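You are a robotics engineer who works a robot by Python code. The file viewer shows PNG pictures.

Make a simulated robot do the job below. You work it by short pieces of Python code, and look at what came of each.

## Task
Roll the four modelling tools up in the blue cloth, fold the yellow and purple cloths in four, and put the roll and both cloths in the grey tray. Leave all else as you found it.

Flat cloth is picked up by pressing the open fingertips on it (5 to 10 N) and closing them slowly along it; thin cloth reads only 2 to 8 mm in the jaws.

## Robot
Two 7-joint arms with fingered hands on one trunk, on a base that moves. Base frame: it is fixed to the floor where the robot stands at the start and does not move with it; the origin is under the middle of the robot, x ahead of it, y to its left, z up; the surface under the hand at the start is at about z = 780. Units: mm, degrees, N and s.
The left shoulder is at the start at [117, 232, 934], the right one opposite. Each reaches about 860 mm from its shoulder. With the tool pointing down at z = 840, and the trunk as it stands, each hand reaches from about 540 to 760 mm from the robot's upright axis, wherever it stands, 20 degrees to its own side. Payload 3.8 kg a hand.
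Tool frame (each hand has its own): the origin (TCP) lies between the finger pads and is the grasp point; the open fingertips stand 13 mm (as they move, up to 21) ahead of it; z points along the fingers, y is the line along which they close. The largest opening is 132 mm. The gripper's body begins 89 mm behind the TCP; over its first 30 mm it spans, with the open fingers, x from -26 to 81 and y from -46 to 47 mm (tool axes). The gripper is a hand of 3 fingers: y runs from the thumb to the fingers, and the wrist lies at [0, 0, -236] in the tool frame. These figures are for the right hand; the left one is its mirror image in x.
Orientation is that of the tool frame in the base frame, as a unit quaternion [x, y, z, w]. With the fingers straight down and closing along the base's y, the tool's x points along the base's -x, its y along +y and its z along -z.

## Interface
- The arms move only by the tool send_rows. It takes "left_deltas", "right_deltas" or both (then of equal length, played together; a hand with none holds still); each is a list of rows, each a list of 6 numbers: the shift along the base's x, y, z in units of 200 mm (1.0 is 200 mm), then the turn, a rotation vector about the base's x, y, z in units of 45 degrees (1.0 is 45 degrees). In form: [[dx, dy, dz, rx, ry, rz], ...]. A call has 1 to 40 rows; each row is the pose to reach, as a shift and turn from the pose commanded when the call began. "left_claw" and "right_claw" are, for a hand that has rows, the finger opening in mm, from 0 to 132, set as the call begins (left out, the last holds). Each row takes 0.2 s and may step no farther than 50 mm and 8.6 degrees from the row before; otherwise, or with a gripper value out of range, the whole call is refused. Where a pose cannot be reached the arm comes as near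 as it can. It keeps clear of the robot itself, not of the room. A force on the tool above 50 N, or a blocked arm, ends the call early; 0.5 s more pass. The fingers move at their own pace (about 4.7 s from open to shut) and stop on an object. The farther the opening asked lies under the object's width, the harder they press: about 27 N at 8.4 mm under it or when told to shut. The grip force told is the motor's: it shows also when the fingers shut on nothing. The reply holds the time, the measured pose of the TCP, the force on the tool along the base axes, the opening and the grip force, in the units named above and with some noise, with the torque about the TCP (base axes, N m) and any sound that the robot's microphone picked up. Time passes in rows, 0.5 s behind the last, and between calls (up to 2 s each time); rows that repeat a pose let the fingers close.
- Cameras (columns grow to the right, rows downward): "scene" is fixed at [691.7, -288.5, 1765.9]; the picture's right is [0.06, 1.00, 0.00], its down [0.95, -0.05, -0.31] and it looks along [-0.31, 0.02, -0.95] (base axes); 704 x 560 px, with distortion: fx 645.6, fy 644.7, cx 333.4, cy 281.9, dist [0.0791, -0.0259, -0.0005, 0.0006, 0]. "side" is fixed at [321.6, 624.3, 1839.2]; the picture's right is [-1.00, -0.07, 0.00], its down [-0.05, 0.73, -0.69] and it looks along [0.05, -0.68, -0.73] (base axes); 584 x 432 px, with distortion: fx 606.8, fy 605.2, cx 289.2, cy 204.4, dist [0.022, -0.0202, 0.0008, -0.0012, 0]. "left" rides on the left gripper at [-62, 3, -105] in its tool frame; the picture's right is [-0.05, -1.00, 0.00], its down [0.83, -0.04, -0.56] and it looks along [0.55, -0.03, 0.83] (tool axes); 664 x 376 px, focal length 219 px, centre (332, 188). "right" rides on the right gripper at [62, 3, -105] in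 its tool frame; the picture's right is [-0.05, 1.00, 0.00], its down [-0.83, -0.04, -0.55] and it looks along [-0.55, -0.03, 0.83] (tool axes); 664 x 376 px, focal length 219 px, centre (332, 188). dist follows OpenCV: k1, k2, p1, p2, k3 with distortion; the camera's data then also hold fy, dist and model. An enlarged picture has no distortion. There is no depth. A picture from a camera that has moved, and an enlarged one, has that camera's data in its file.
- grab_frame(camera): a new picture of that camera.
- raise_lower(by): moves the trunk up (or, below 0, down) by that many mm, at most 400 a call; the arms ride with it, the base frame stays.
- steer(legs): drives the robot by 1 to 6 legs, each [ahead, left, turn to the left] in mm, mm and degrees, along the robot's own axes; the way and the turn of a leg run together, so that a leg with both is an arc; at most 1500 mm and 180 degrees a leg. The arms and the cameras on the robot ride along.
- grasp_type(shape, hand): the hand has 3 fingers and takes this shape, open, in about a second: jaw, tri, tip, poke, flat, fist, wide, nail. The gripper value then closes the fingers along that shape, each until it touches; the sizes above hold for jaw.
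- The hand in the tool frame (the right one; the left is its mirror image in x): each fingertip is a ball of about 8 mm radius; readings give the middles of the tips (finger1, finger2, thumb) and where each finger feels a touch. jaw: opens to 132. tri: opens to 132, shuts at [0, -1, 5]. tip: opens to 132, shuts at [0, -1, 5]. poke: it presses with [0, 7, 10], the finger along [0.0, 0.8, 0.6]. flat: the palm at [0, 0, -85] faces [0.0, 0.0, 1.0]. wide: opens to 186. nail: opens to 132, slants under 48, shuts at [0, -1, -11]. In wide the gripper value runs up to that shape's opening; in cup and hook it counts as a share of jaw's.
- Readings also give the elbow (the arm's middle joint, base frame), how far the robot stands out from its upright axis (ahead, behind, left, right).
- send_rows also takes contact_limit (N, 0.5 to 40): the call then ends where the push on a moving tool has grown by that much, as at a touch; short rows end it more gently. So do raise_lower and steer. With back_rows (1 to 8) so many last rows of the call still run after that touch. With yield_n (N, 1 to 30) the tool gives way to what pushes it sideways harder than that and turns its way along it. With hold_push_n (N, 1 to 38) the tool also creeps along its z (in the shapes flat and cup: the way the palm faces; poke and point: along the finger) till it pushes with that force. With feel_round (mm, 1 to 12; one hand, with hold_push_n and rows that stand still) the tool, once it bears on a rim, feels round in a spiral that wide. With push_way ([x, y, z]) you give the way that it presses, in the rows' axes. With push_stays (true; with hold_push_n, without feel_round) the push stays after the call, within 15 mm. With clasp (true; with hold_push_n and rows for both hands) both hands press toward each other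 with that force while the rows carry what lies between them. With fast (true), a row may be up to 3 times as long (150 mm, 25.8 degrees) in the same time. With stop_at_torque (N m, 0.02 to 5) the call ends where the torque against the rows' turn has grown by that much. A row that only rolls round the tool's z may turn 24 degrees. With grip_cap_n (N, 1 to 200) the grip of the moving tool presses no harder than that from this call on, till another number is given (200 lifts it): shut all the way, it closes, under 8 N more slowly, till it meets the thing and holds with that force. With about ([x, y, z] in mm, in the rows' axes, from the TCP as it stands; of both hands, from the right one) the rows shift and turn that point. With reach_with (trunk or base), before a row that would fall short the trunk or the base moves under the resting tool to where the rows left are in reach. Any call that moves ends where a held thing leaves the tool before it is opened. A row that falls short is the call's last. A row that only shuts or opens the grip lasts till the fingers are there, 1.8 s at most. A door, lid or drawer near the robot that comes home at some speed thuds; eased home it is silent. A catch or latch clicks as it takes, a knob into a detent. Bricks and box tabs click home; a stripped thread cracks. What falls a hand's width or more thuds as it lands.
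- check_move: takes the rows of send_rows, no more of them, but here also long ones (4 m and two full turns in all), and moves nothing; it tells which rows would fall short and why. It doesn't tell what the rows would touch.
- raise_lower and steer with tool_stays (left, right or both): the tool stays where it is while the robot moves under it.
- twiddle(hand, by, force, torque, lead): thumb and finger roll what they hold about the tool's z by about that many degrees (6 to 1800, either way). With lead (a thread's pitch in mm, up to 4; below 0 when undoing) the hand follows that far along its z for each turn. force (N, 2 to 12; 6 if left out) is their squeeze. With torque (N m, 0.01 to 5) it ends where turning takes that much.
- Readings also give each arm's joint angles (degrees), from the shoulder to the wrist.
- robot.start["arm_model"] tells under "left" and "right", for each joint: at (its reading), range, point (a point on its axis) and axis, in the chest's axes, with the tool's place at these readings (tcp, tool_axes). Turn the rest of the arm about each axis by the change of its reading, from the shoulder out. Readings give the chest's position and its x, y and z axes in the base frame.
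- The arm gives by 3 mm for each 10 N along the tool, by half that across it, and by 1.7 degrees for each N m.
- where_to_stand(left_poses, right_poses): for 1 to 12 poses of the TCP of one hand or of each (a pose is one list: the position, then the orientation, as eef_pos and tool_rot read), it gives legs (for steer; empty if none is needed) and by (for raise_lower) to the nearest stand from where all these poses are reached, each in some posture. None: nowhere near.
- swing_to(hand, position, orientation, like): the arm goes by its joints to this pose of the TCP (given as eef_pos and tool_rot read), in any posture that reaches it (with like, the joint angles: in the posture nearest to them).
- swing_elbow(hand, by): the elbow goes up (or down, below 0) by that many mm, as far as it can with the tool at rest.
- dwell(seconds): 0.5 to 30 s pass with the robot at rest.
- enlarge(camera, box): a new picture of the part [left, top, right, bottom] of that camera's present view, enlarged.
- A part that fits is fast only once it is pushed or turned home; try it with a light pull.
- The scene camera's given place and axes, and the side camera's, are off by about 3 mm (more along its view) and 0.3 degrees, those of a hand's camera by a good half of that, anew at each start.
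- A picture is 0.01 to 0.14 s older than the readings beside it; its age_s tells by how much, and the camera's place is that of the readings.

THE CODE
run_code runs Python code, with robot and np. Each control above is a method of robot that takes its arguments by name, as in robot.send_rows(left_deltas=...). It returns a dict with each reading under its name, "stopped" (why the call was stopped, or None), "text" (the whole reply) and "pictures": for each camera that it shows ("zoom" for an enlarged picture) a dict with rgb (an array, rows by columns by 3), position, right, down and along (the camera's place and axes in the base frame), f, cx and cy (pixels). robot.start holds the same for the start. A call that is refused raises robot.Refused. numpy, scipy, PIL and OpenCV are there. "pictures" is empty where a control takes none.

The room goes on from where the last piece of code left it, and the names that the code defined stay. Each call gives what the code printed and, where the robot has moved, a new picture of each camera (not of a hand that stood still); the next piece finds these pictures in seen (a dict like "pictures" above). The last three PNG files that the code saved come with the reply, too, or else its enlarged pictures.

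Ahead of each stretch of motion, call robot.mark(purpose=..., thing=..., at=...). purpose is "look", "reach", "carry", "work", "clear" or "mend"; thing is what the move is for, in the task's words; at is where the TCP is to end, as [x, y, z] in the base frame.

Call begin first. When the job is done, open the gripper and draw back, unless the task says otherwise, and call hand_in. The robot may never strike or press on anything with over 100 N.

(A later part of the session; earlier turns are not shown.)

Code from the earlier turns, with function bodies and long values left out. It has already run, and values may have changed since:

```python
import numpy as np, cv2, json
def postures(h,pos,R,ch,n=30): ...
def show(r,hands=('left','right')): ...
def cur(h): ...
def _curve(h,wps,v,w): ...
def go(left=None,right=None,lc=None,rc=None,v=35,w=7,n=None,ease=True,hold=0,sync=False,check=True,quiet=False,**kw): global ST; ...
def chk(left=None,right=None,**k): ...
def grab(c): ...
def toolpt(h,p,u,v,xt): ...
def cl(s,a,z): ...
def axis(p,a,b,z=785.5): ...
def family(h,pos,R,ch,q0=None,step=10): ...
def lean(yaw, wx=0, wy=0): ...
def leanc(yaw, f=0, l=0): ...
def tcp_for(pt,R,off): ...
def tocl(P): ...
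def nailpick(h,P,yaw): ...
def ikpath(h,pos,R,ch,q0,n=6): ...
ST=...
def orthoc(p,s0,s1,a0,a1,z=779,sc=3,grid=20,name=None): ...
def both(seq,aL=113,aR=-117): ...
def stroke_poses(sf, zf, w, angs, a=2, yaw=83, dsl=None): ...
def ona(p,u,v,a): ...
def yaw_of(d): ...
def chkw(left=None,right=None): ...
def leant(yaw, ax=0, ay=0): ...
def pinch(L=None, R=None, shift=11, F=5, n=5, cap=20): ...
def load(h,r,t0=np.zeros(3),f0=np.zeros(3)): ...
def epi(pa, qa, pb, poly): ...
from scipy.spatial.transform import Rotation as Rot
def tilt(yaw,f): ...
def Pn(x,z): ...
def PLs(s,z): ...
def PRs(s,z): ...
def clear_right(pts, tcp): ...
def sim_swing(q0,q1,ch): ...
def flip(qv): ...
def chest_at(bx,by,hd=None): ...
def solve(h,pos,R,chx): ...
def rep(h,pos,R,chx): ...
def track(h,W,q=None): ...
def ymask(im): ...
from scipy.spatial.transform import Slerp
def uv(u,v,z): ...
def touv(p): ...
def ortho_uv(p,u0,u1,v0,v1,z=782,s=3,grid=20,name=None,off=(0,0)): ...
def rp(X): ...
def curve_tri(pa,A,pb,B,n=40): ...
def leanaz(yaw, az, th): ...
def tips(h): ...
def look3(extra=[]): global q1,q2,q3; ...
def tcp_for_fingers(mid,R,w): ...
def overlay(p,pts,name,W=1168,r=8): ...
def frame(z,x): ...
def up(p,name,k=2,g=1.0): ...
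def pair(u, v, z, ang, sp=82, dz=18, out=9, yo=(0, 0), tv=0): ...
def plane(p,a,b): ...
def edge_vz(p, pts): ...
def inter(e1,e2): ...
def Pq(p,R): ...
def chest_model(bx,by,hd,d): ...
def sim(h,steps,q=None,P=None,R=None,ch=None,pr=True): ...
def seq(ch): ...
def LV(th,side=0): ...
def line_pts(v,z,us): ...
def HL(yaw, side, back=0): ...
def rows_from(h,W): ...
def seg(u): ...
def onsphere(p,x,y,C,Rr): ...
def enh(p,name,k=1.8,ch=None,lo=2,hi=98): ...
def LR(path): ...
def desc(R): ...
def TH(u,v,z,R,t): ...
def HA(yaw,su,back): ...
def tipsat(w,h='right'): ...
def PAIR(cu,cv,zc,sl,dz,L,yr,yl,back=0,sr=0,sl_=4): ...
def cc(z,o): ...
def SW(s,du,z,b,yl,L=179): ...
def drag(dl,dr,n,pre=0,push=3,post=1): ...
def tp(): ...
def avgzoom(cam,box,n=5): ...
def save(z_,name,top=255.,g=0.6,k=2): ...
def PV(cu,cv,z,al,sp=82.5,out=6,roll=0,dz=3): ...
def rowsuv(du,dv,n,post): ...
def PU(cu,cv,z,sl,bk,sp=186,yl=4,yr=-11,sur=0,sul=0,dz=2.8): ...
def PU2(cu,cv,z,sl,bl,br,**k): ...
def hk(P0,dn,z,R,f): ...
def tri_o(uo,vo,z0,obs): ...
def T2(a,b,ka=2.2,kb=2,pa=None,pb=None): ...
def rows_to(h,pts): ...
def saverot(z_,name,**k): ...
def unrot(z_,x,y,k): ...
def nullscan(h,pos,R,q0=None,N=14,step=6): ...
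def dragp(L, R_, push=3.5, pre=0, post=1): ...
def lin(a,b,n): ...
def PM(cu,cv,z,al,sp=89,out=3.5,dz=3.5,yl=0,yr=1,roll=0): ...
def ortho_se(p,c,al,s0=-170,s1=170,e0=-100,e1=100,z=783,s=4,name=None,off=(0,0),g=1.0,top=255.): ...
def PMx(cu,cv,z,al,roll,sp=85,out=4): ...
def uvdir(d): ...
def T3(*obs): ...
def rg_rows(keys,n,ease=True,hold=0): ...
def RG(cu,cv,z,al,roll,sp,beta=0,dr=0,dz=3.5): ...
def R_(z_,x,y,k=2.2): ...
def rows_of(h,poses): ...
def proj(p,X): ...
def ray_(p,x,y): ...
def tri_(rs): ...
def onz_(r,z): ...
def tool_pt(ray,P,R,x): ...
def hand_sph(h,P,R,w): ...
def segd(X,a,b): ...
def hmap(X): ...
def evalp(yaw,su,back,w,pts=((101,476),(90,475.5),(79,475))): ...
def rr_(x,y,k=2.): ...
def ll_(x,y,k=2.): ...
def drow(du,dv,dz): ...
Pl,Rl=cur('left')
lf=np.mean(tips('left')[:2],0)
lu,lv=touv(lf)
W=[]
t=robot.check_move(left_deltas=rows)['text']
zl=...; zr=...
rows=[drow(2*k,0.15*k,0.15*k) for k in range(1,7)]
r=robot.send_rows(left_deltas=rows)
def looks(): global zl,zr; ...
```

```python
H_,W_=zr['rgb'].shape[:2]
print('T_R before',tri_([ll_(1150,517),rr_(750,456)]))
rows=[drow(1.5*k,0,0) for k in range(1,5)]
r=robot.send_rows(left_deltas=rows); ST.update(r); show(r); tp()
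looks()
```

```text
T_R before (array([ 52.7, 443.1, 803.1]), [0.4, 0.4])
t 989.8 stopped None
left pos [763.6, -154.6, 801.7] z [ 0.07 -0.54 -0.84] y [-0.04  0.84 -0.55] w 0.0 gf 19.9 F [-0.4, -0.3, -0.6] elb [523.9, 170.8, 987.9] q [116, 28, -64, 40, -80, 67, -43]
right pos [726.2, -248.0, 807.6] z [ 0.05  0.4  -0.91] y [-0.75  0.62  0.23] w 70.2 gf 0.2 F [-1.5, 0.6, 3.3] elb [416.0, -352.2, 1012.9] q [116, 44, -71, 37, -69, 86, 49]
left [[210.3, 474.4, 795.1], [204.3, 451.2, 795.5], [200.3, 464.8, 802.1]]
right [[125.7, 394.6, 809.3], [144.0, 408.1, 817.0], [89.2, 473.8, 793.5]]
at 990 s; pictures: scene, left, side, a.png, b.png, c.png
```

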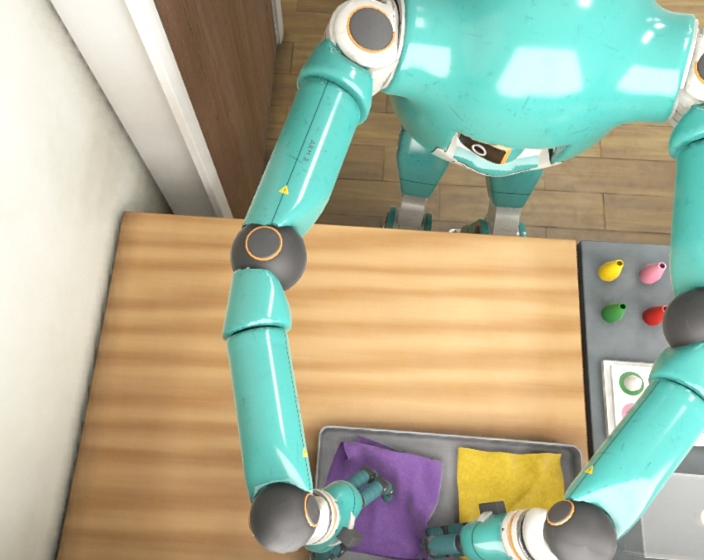

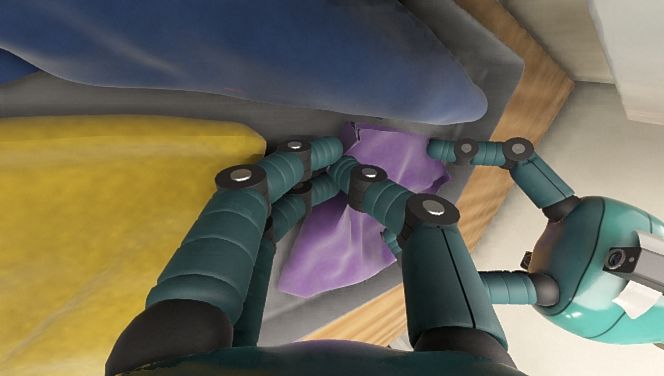

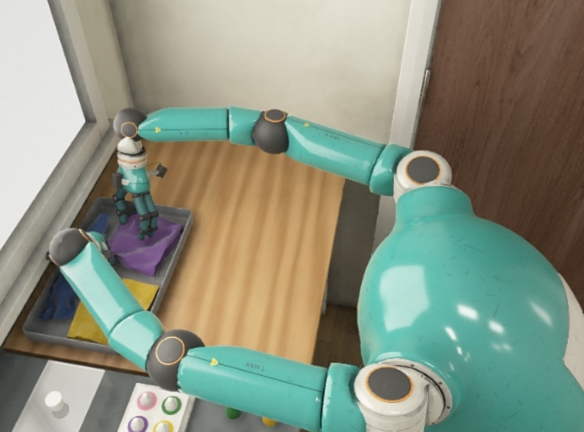

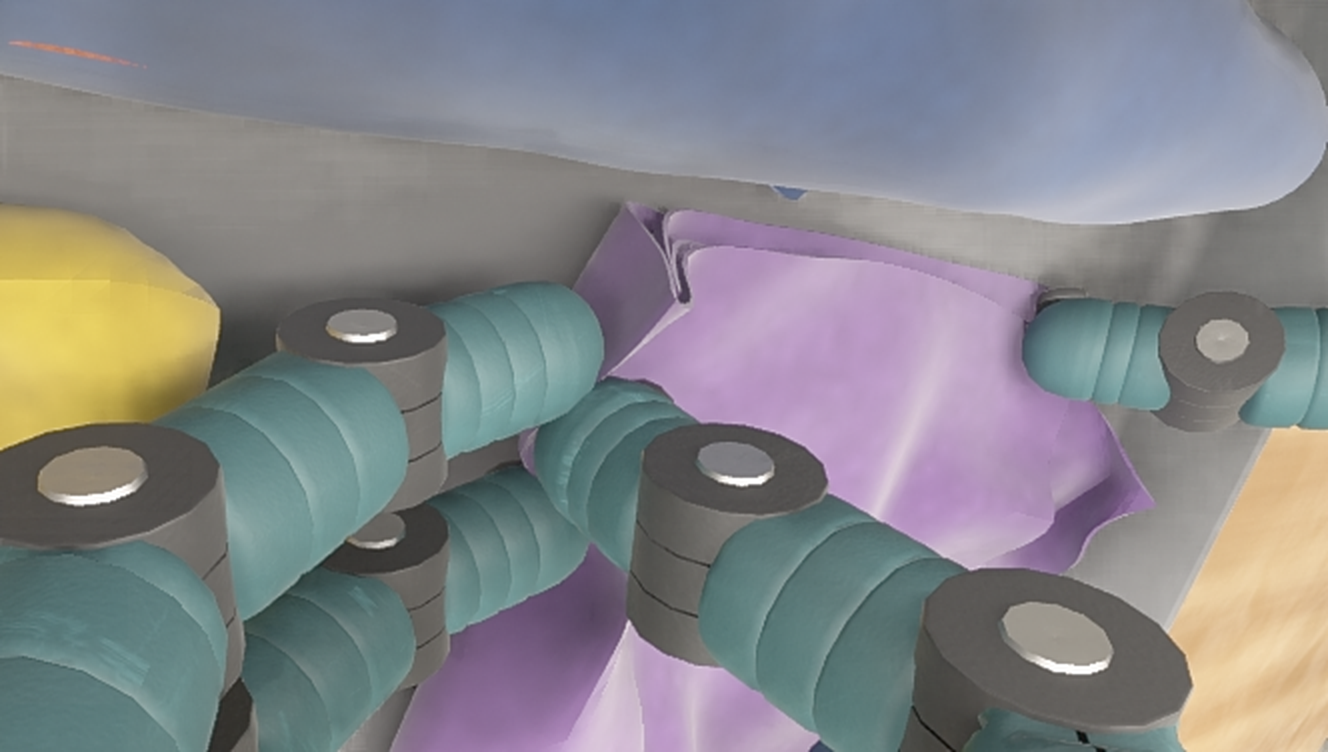

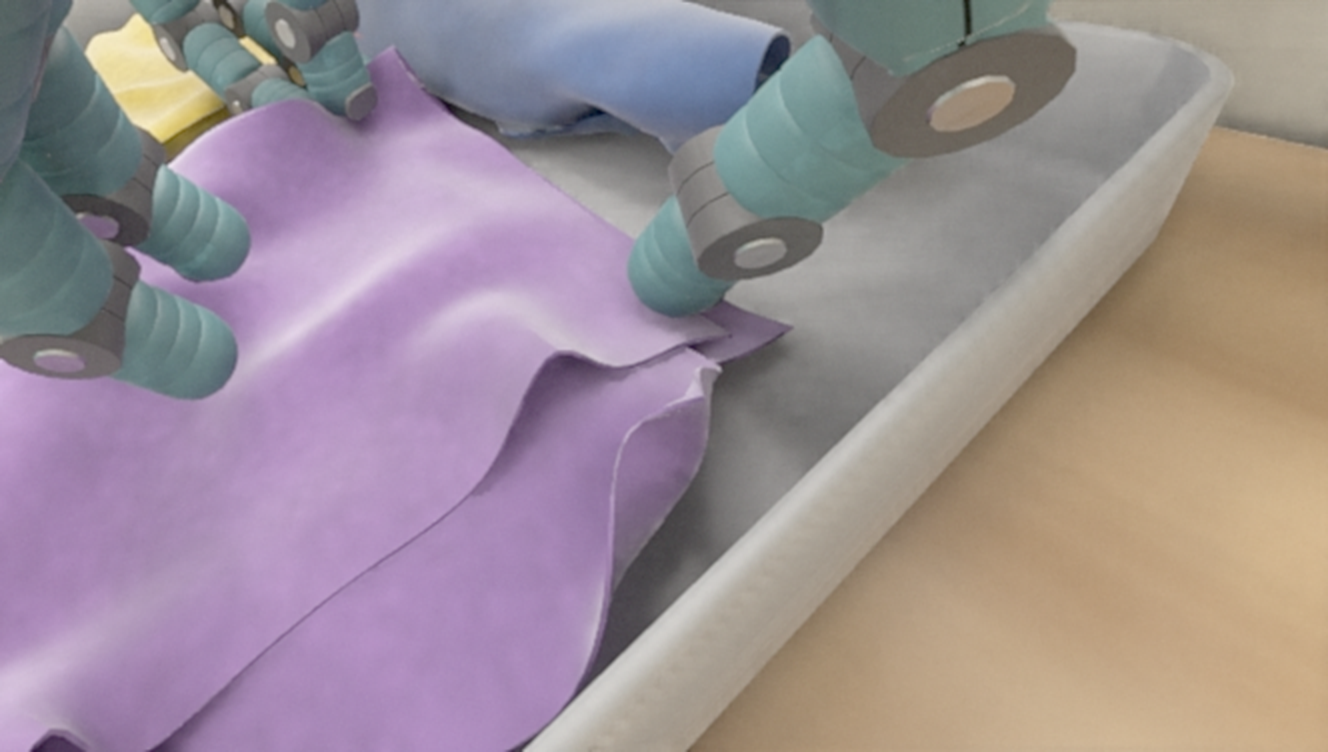

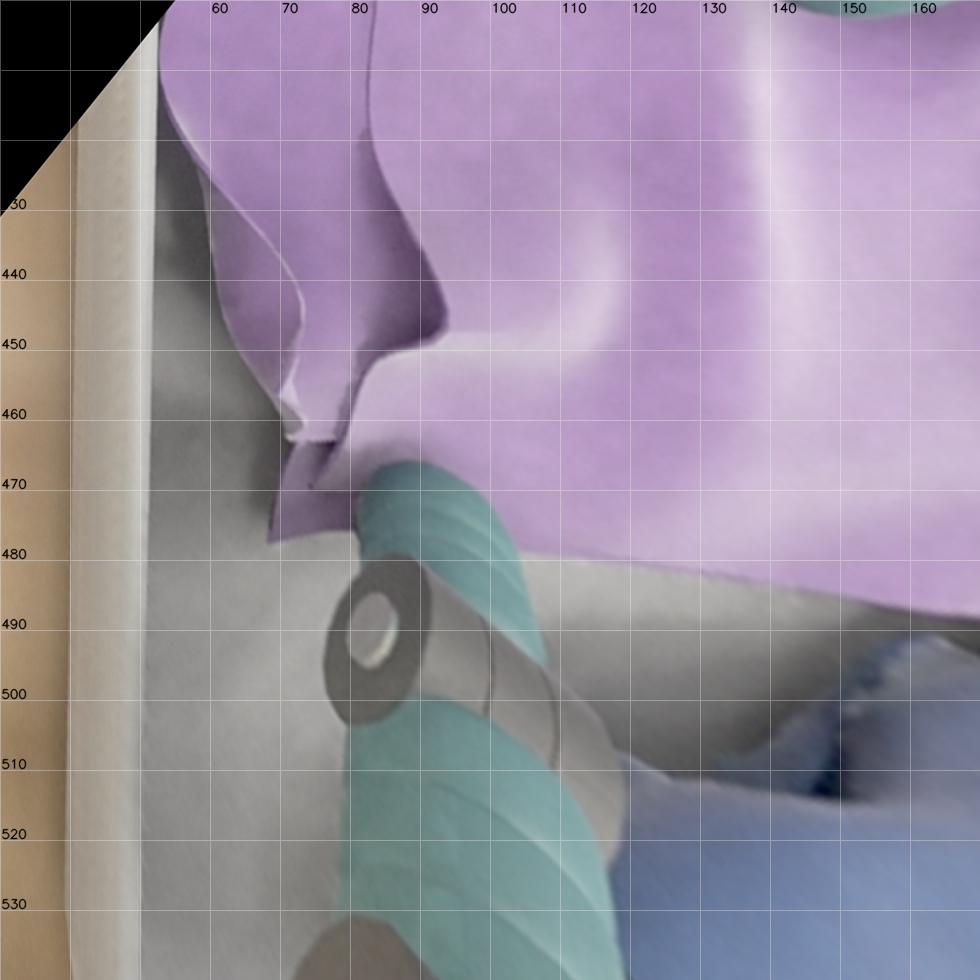

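```python
print('T_R',tri_([ll_(1155,505),rr_(700,398)]))
L=[drow(0,0,0)]*2+[drow(11*s,1*s,0) for s in (0.1,0.3,0.5,0.7,0.9,1)]
Rr_=[drow(0,0,4),drow(0,0,11),drow(1,-3,18),drow(2,-8,22),drow(3,-14,23),drow(4,-20,23),drow(5,-24,23),drow(5,-26,23)]
robot.mark(purpose='work',thing='purple cloth',at=[float(x) for x in cur('left')[0]+uvdir([11,1])])
r=robot.send_rows(left_deltas=L,right_deltas=Rr_); ST.update(r); show(r); tp()
looks()
```

```text
T_R (array([ 61.7, 446.2, 803.9]), [0.2, 0.2])
t 991.8 stopped None
left pos [766.4, -144.5, 800.7] z [ 0.06 -0.54 -0.84] y [-0.04  0.84 -0.55] w 0.0 gf 20.3 F [-0.3, -0.2, -0.3] elb [525.8, 179.9, 986.9] q [115, 30, -64, 42, -80, 67, -44]
right pos [700.4, -240.6, 828.9] z [ 0.05  0.4  -0.91] y [-0.75  0.62  0.23] w 70.6 gf 0.1 F [-0.7, 0.2, -0.1] elb [396.0, -388.9, 1022.7] q [116, 52, -70, 53, -69, 85, 58]
left [[220.6, 476.0, 794.1], [214.7, 452.7, 794.5], [210.6, 466.3, 801.1]]
right [[129.9, 368.1, 830.8], [148.2, 381.6, 838.4], [93.3, 447.2, 814.4]]
at 992 s; pictures: scene, right, left, side, a.png, b.png, c.png
```

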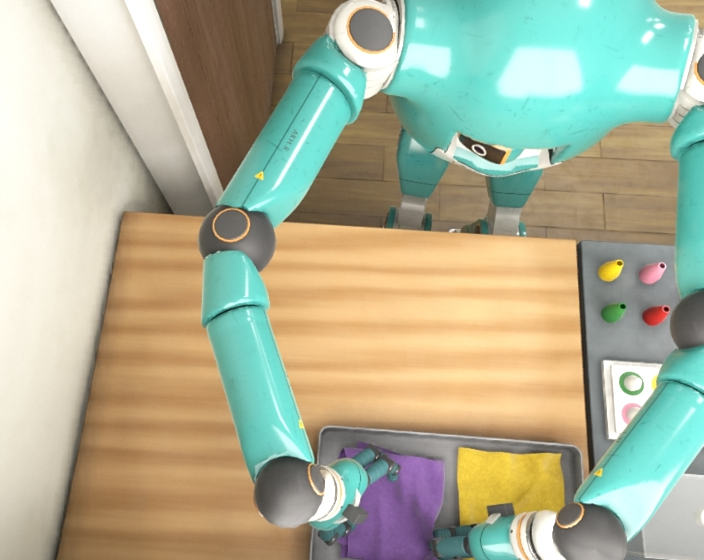

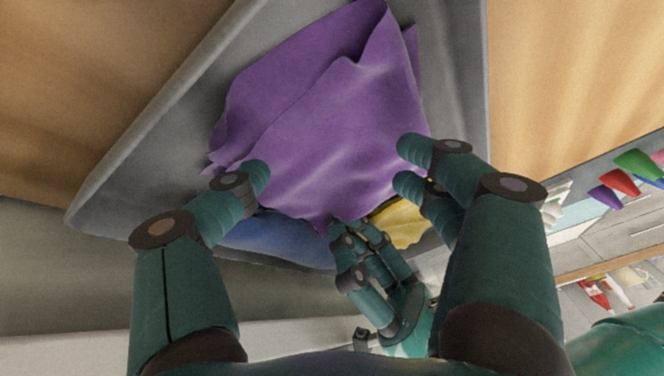

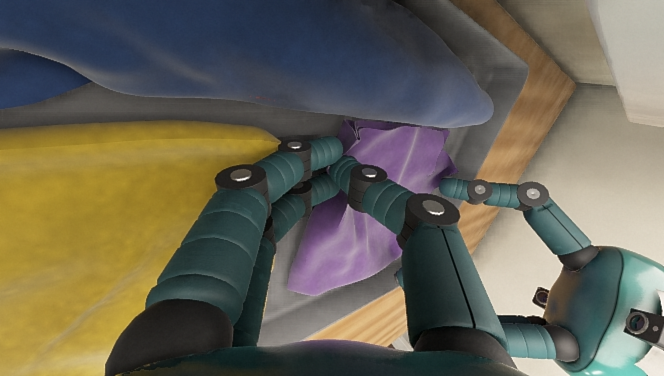

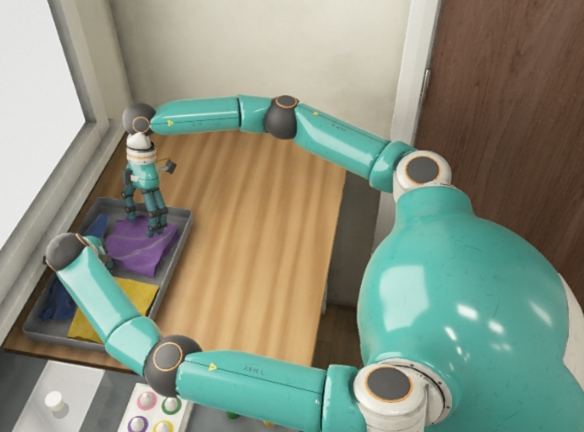

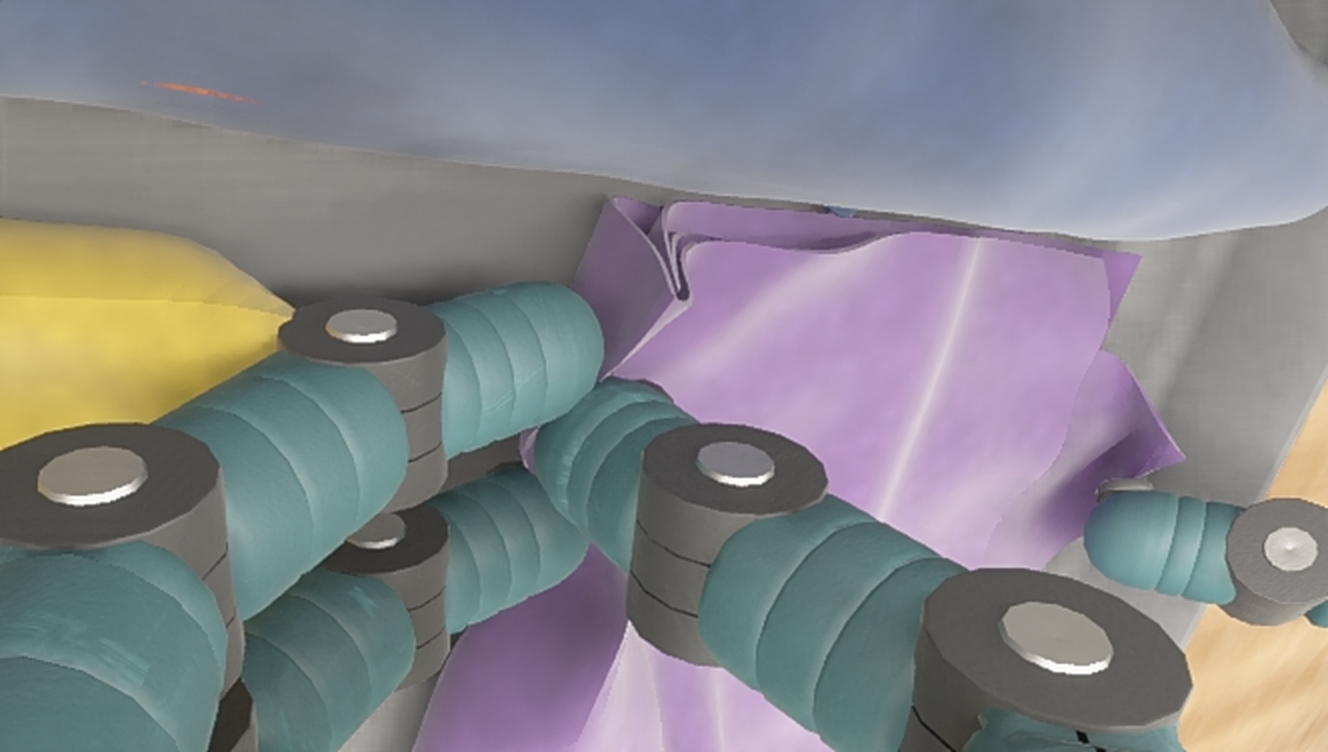

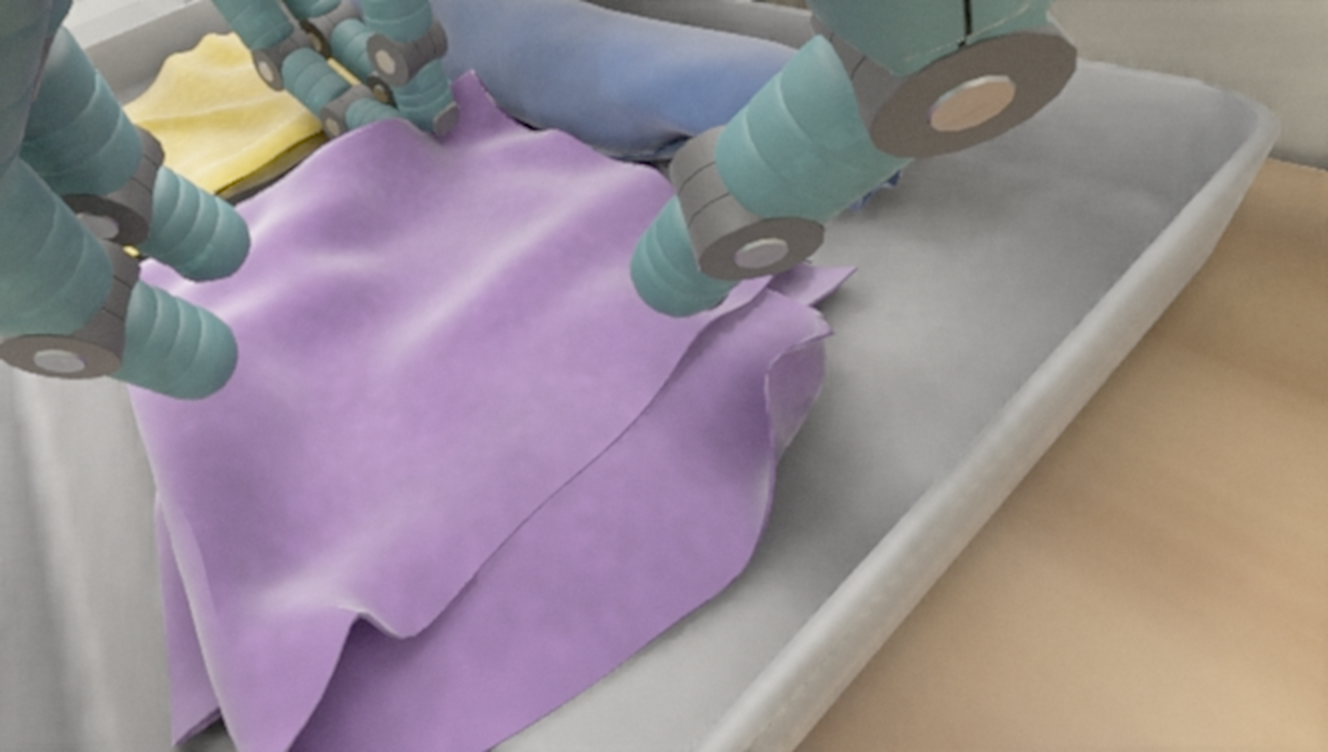

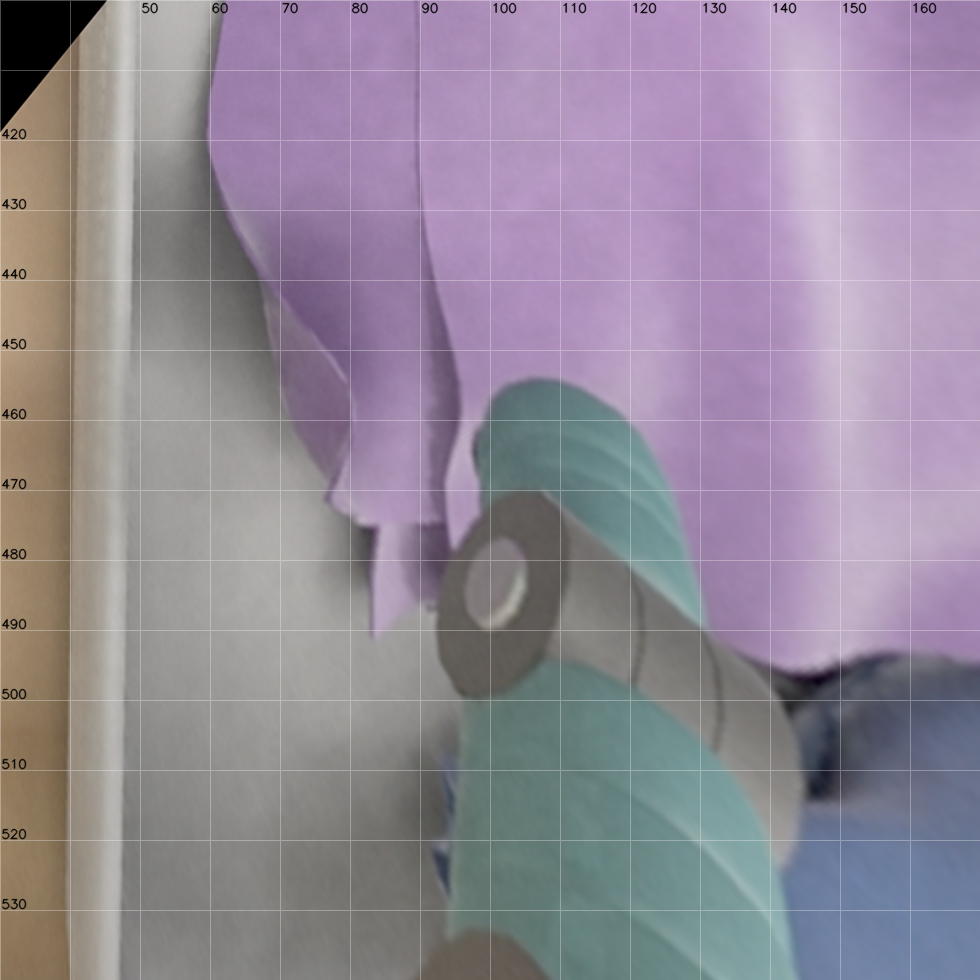

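```python
print('T_R',tri_([ll_(1186,458),rr_(833,334)]),'T_L',tri_([ll_(1141,256),rr_(857,267)]))
print('hem base',tri_([ll_(1128,368),rr_(812,305)]))
print('wave',[onz_(rr_(766,376),z).tolist() for z in (795,800,805)],'kink',[onz_(rr_(362,614),z).tolist() for z in (795,800,805)])
Pl,Rl_=cur('left'); LS=np.vstack(list(hand_sph('left',Pl,Rl_,0).values()))
def hmap(X):
    h=np.full(len(X),792.)
    for a,b,z,wd in(((78,347),(112,364),805,14),((112,364),(158,390),800,14),((88,372),(105,372),802,10),((140,420),(142,482),795,10)):
        d=segd(X[:,:2],a,b); h=np.maximum(h,792+(z-792)*np.clip(1.5-d/wd,0,1))
    return h
for o in ((48,-24,0),(52,-20,-4),(55,-17,-6),(58,-15,-7),(52,-14,-7)):
    print(o,[(lambda m:({k:round(x) for k,x in m[0].items()},round(m[1])))(evalp(*o,70,pts=(p_,))) for p_ in((78,456),(69,466))])
```

```text
T_R (array([ 69.6, 457.7, 803.5]), [0.1, 0.1]) T_L (array([ 83.4, 490.9, 787. ]), [0.6, 0.6])
hem base (array([ 81.4, 471.5, 792. ]), [0.2, 0.2])
wave [[75.9, 448.8], [73.7, 445.4], [71.5, 441.9]] kink [[91.7, 368.1], [88.8, 368.3], [85.9, 368.5]]
(48, -24, 0) [({'cloth': 2, 'roll': 43, 'rim': 9, 'left': 86, 'sill': 69}, 588), ({'cloth': 8, 'roll': 38, 'rim': 1, 'left': 87, 'sill': 59}, 599)]
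(52, -20, -4) [({'cloth': 0, 'roll': 41, 'rim': 12, 'left': 91, 'sill': 65}, 602), ({'cloth': 8, 'roll': 38, 'rim': 3, 'left': 92, 'sill': 55}, 613)]
(55, -17, -6) [({'cloth': -1, 'roll': 40, 'rim': 13, 'left': 95, 'sill': 59}, 609), ({'cloth': 7, 'roll': 37, 'rim': 5, 'left': 95, 'sill': 49}, 619)]
(58, -15, -7) [({'cloth': -1, 'roll': 39, 'rim': 15, 'left': 99, 'sill': 56}, 612), ({'cloth': 5, 'roll': 36, 'rim': 6, 'left': 99, 'sill': 46}, 622)]
(52, -14, -7) [({'cloth': 2, 'roll': 39, 'rim': 14, 'left': 90, 'sill': 53}, 613), ({'cloth': 10, 'roll': 37, 'rim': 6, 'left': 89, 'sill': 43}, 624)]
at 992 s; pictures: none, as the robot has not moved
```

```python
Rs_=HA(48,-19,-4); tt_=np.array(ST['right_fingertips'][2],float)
W=[TH(89,445,808,HA(48,-21,-2),tt_),TH(85,447,802.5,Rs_,tt_),TH(79,453,798.5,Rs_,tt_),TH(74,459,795,Rs_,tt_),TH(70,463,792.5,Rs_,tt_)]
print(evalp(48,-19,-4,70,pts=((70,463),)))
robot.mark(purpose='work',thing='purple cloth',at=[float(x) for x in W[-1][0]])
r=go(right=W,v=4,w=3,contact_limit=4); tp()
looks()
```

```text
({'cloth': np.float64(9.02403947372511), 'roll': np.float64(40.24248427454978), 'rim': np.float64(4.281566794306595), 'left': np.float64(86.44922353457142), 'sill': np.float64(57.598778896900626)}, np.float64(611.0387509297927))
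t 994.7 stopped None
right pos [714.0, -264.8, 808.2] z [-0.03  0.34 -0.94] y [-0.74  0.63  0.25] w 69.8 gf 0.1 F [-0.6, 0.8, 1.3] elb [422.2, -337.1, 1020.0] q [118, 42, -73, 31, -71, 92, 47]
  >> ["right joints allow a turn about the tool's z of: [120.0, -220.0]", 'stops so far: 2']
left [[220.6, 475.9, 794.2], [214.7, 452.6, 794.6], [210.6, 466.3, 801.2]]
right [[107.5, 384.6, 811.8], [126.3, 398.5, 817.0], [70.8, 461.7, 792.8]]
at 995 s; pictures: scene, right, side, a.png, b.png, c.png
```

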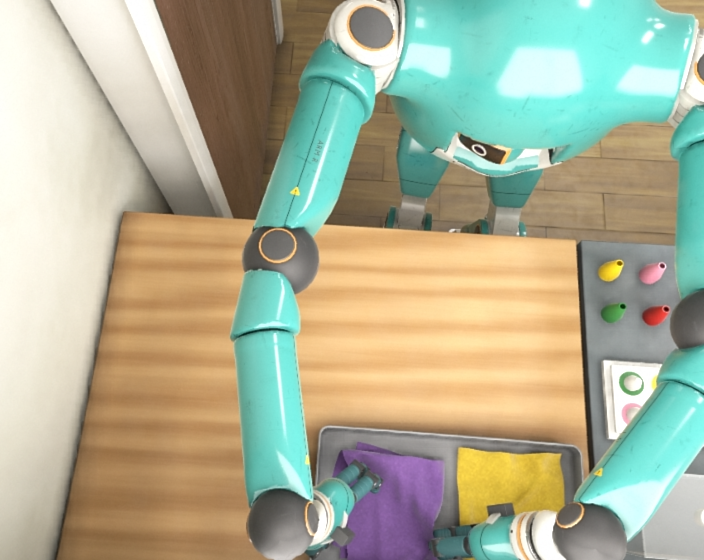

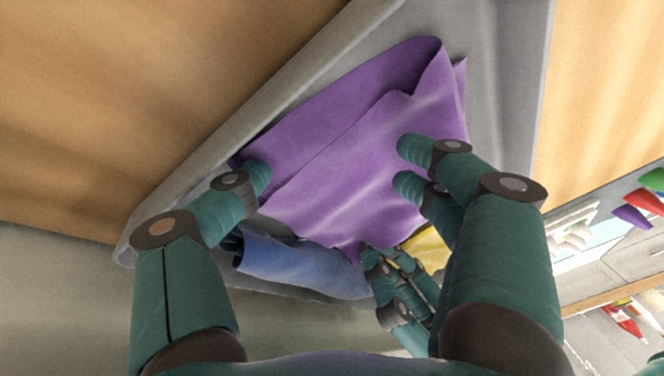

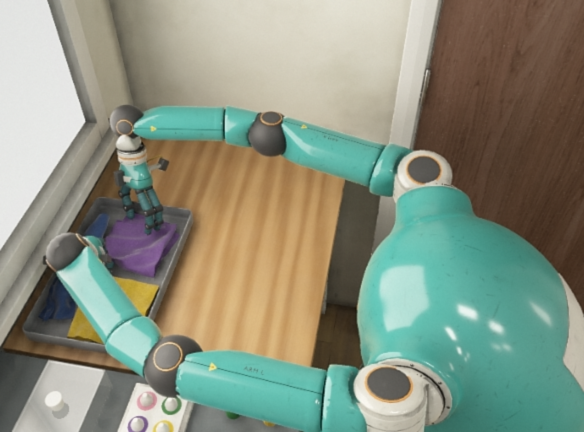

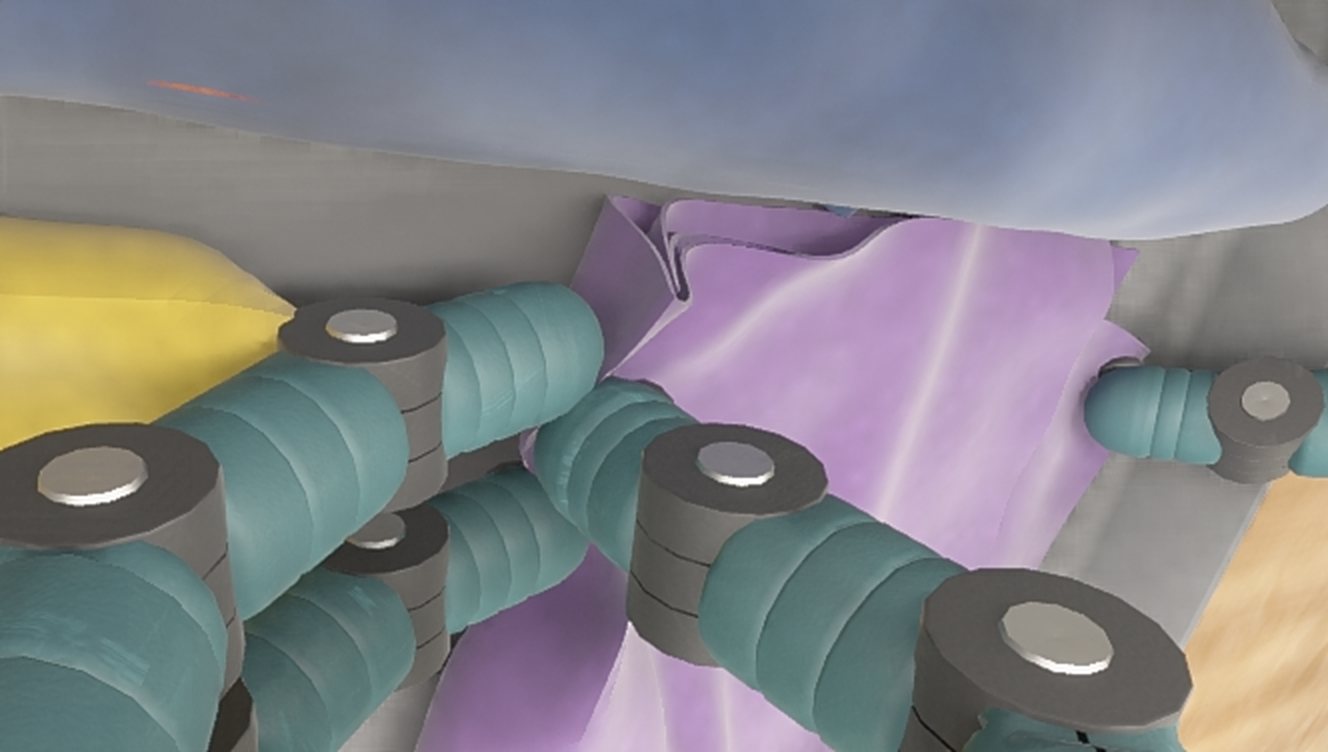

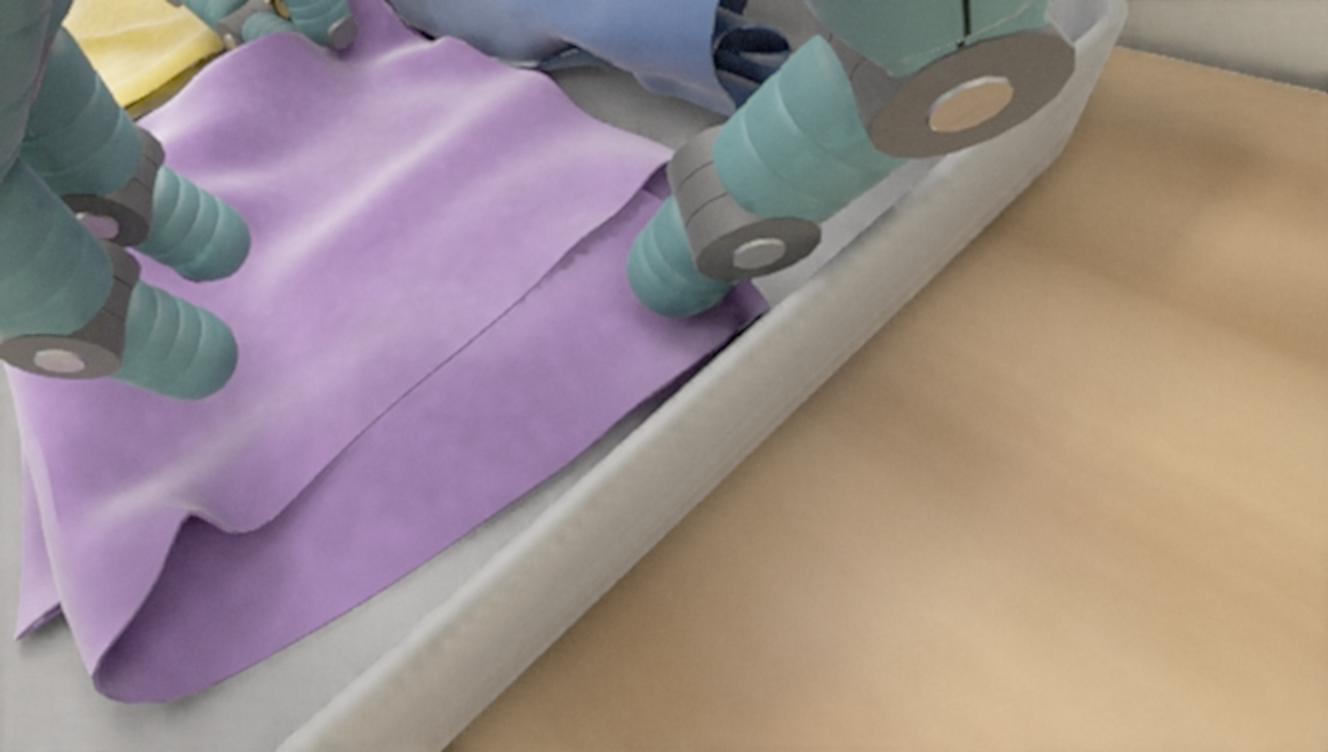

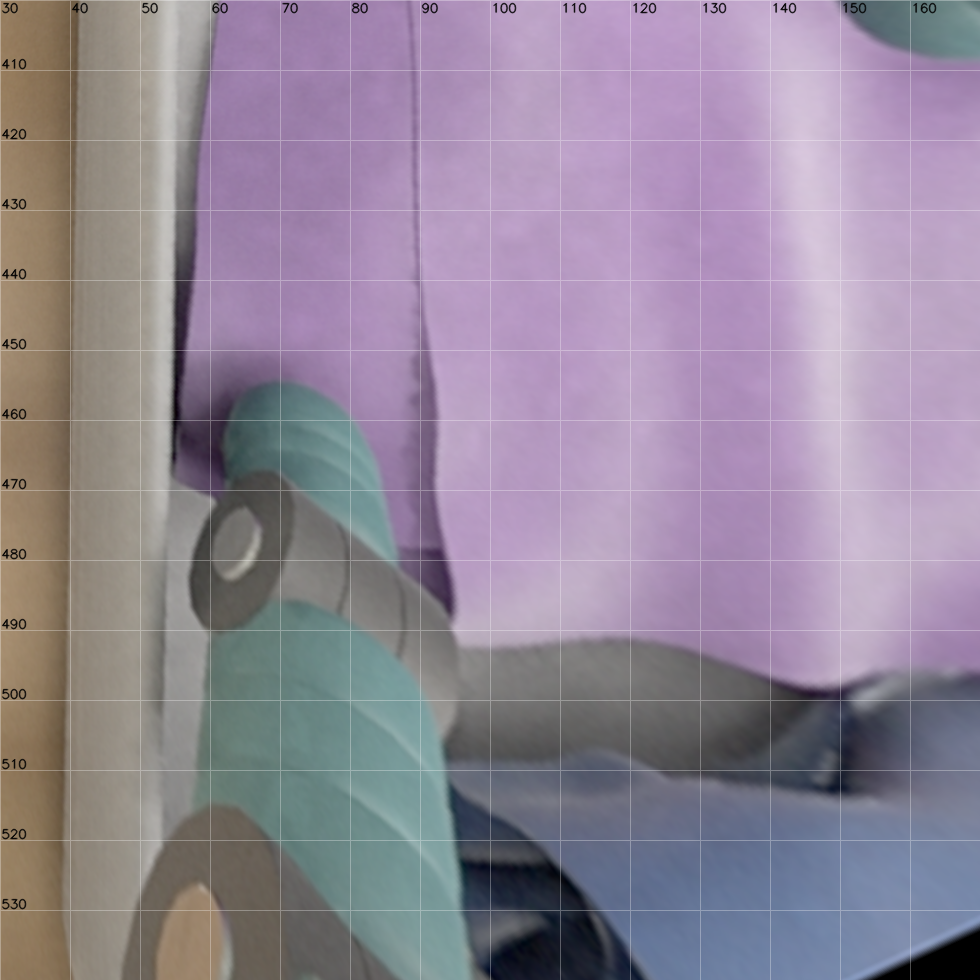

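```python
H_,W_=zr['rgb'].shape[:2]
print('T_R',tri_([ll_(1150,352),rr_(768,310)]),[onz_(rr_(768,310),z).tolist() for z in (784,788,792)],'T_L',[onz_(ll_(1139,250),z).tolist() for z in (787,)])
print('B_R',[onz_(ll_(1112,243),z).tolist() for z in (788,792)],[onz_(rr_(671,158),z).tolist() for z in (788,792)])
print('kink',[onz_(rr_(190,515),z).tolist() for z in (795,800,805)],'kink foot',onz_(rr_(250,532),790),'loop',[onz_(rr_(95,680),z).tolist() for z in (790,795,800)],'lower fc',onz_(rr_(17,638),785))
def two_tip(th,f1,dz2=5.0):
    # pose of the right hand with the thumb tip at th, finger1 at f1 (u,v,z) and finger2 dz2 higher than finger1
    A=uv(*th); B=uv(*f1); L=np.linalg.norm(B-A); d=np.sqrt(L*L-144); w=d-17
    a_=np.array([0,-d/2-0.6,4.5]); b_=np.array([12,d/2-0.6,5.0]); c_=np.array([-12,d/2-0.6,5.0])
    from scipy.optimize import least_squares
    def res(x):
        R=HA(*x); return np.r_[R.apply(b_-a_)-(B-A),R.apply(c_-b_)[2]-dz2]
    x=least_squares(res,[60,-10,3]).x; R=HA(*x)
    return (A-R.apply(a_),R),w,x
for f1 in ((98,390,794.5),(99,372,794.5)):
    ps,w,x=two_tip((79,465,794),f1); print(round(w,1),x.round(1),evalp(*x,w,pts=((79,465),)))
print([l for l in r['text'].split('\n') if 'touch' in l or 'feel' in l])
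```

```text
T_R (array([ 56.4, 470.9, 782.8]), [0.2, 0.2]) [[56.0, 469.8], [54.3, 467.1], [52.7, 464.4]] T_L [[85.5, 491.4]]
B_R [[97.1, 492.3], [104.5, 493.0]] [[94.3, 489.4], [91.1, 485.8]]
kink [[91.5, 369.2], [87.5, 370.5], [83.4, 371.8]] kink foot [ 84.9 375.3] loop [[81.5, 346.4], [78.1, 348.8], [74.7, 351.1]] lower fc [101.5 333.6]
59.4 [ 59.8 -12.1   2.3] ({'cloth': np.float64(-7.03139968095752), 'roll': np.float64(32.67128277433686), 'rim': np.float64(16.846041590411357), 'left': np.float64(93.70458461938732), 'sill': np.float64(57.768014369300715)}, np.float64(585.1838231266316))
77.3 [ 63.5 -12.1   2. ] ({'cloth': np.float64(-17.03548057182752), 'roll': np.float64(33.42230696288788), 'rim': np.float64(18.30102899979096), 'left': 99, 'sill': np.float64(61.71569297935986)}, np.float64(577.1474321374699))
['right_touch: [-, -, [5.6, -48.7, 13.2]]']
at 995 s; pictures: none, as the robot has not moved
```

```python
(Pe,Re),we,xe=two_tip((79,465,798),(98,391,798.7))
Pr,Rr0=cur('right'); sl=Slerp([0,1],Rot.concatenate([Rr0,Re])); th0=tips('right')[2]; u0,v0=touv(th0)
WRr=[]
for k,(s,z) in enumerate([(0,797),(0.08,802),(0.25,805),(0.5,806),(0.75,805),(0.92,803),(1,800),(1,798)],1):
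    w=max(we,70-5.6*k)
    WRr.append(TH(u0+(79-u0)*s,v0+(465-v0)*s,z,sl(s),np.array([0,-(w+17)/2-0.6,4.5])))
Pl,Rl=cur('left'); zt=Rl.as_matrix()[:,2]
WLl=[(Pl+[0,0,1.5],Rl),(Pl+[0,0,3],Rl),(Pl+[0,0,4.5],Rl),(Pl+[0,0,6]-zt*3,Rl),(Pl+[0,0,8]-zt*9,Rl),(Pl+[0,0,10]-zt*17,Rl),(Pl+[0,0,12]-zt*24,Rl),(Pl+[0,0,13]-zt*28,Rl)]
a=dict(left_deltas=rows_of('left',WLl),right_deltas=rows_of('right',WRr))
t=robot.check_move(**a)['text']; print(round(we,1),t[:22])
if 'every row is in reach' in t:
    robot.mark(purpose='reach',thing='purple cloth',at=[float(x) for x in WRr[-1][0]])
    r=robot.send_rows(**a,left_claw=18,right_claw=float(round(we))); ST.update(r); show(r); tp()
    zl=avgzoom('left',[260,60,470,230],n=5); save(zl,'a.png',k=2.0,g=0.7)
    zr=avgzoom('right',[120,20,500,280],n=5); saverot(zr,'b.png',k=2.0,g=0.6)
    ortho_uv(dict(zr,rgb=(np.clip(zr['rgb']/255,0,1)**0.6*255).astype(np.uint8)),30,240,320,520,z=788,s=5,grid=10,name='c.png')
```

```text
58.4 every row is in reach

t 996.7 stopped None
left pos [764.7, -129.0, 837.7] z [ 0.07 -0.54 -0.84] y [-0.04  0.84 -0.55] w 18.7 gf 0.1 F [-0.3, 0.0, -0.6] elb [530.1, 200.0, 1004.1] q [117, 34, -63, 47, -80, 70, -41]
right pos [716.5, -264.9, 803.6] z [ 0.07  0.21 -0.98] y [-0.86  0.51  0.05] w 57.6 gf 0.0 F [-0.5, 0.4, -0.3] elb [406.9, -370.0, 1025.0] q [118, 48, -75, 49, -77, 84, 47]
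left [[246.3, 470.0, 823.9], [242.8, 446.7, 823.0], [217.3, 462.9, 844.4]]
right [[97.7, 390.9, 798.3], [118.4, 401.1, 803.1], [78.2, 464.4, 797.7]]
at 997 s; pictures: scene, right, left, side, a.png, b.png, c.png
```

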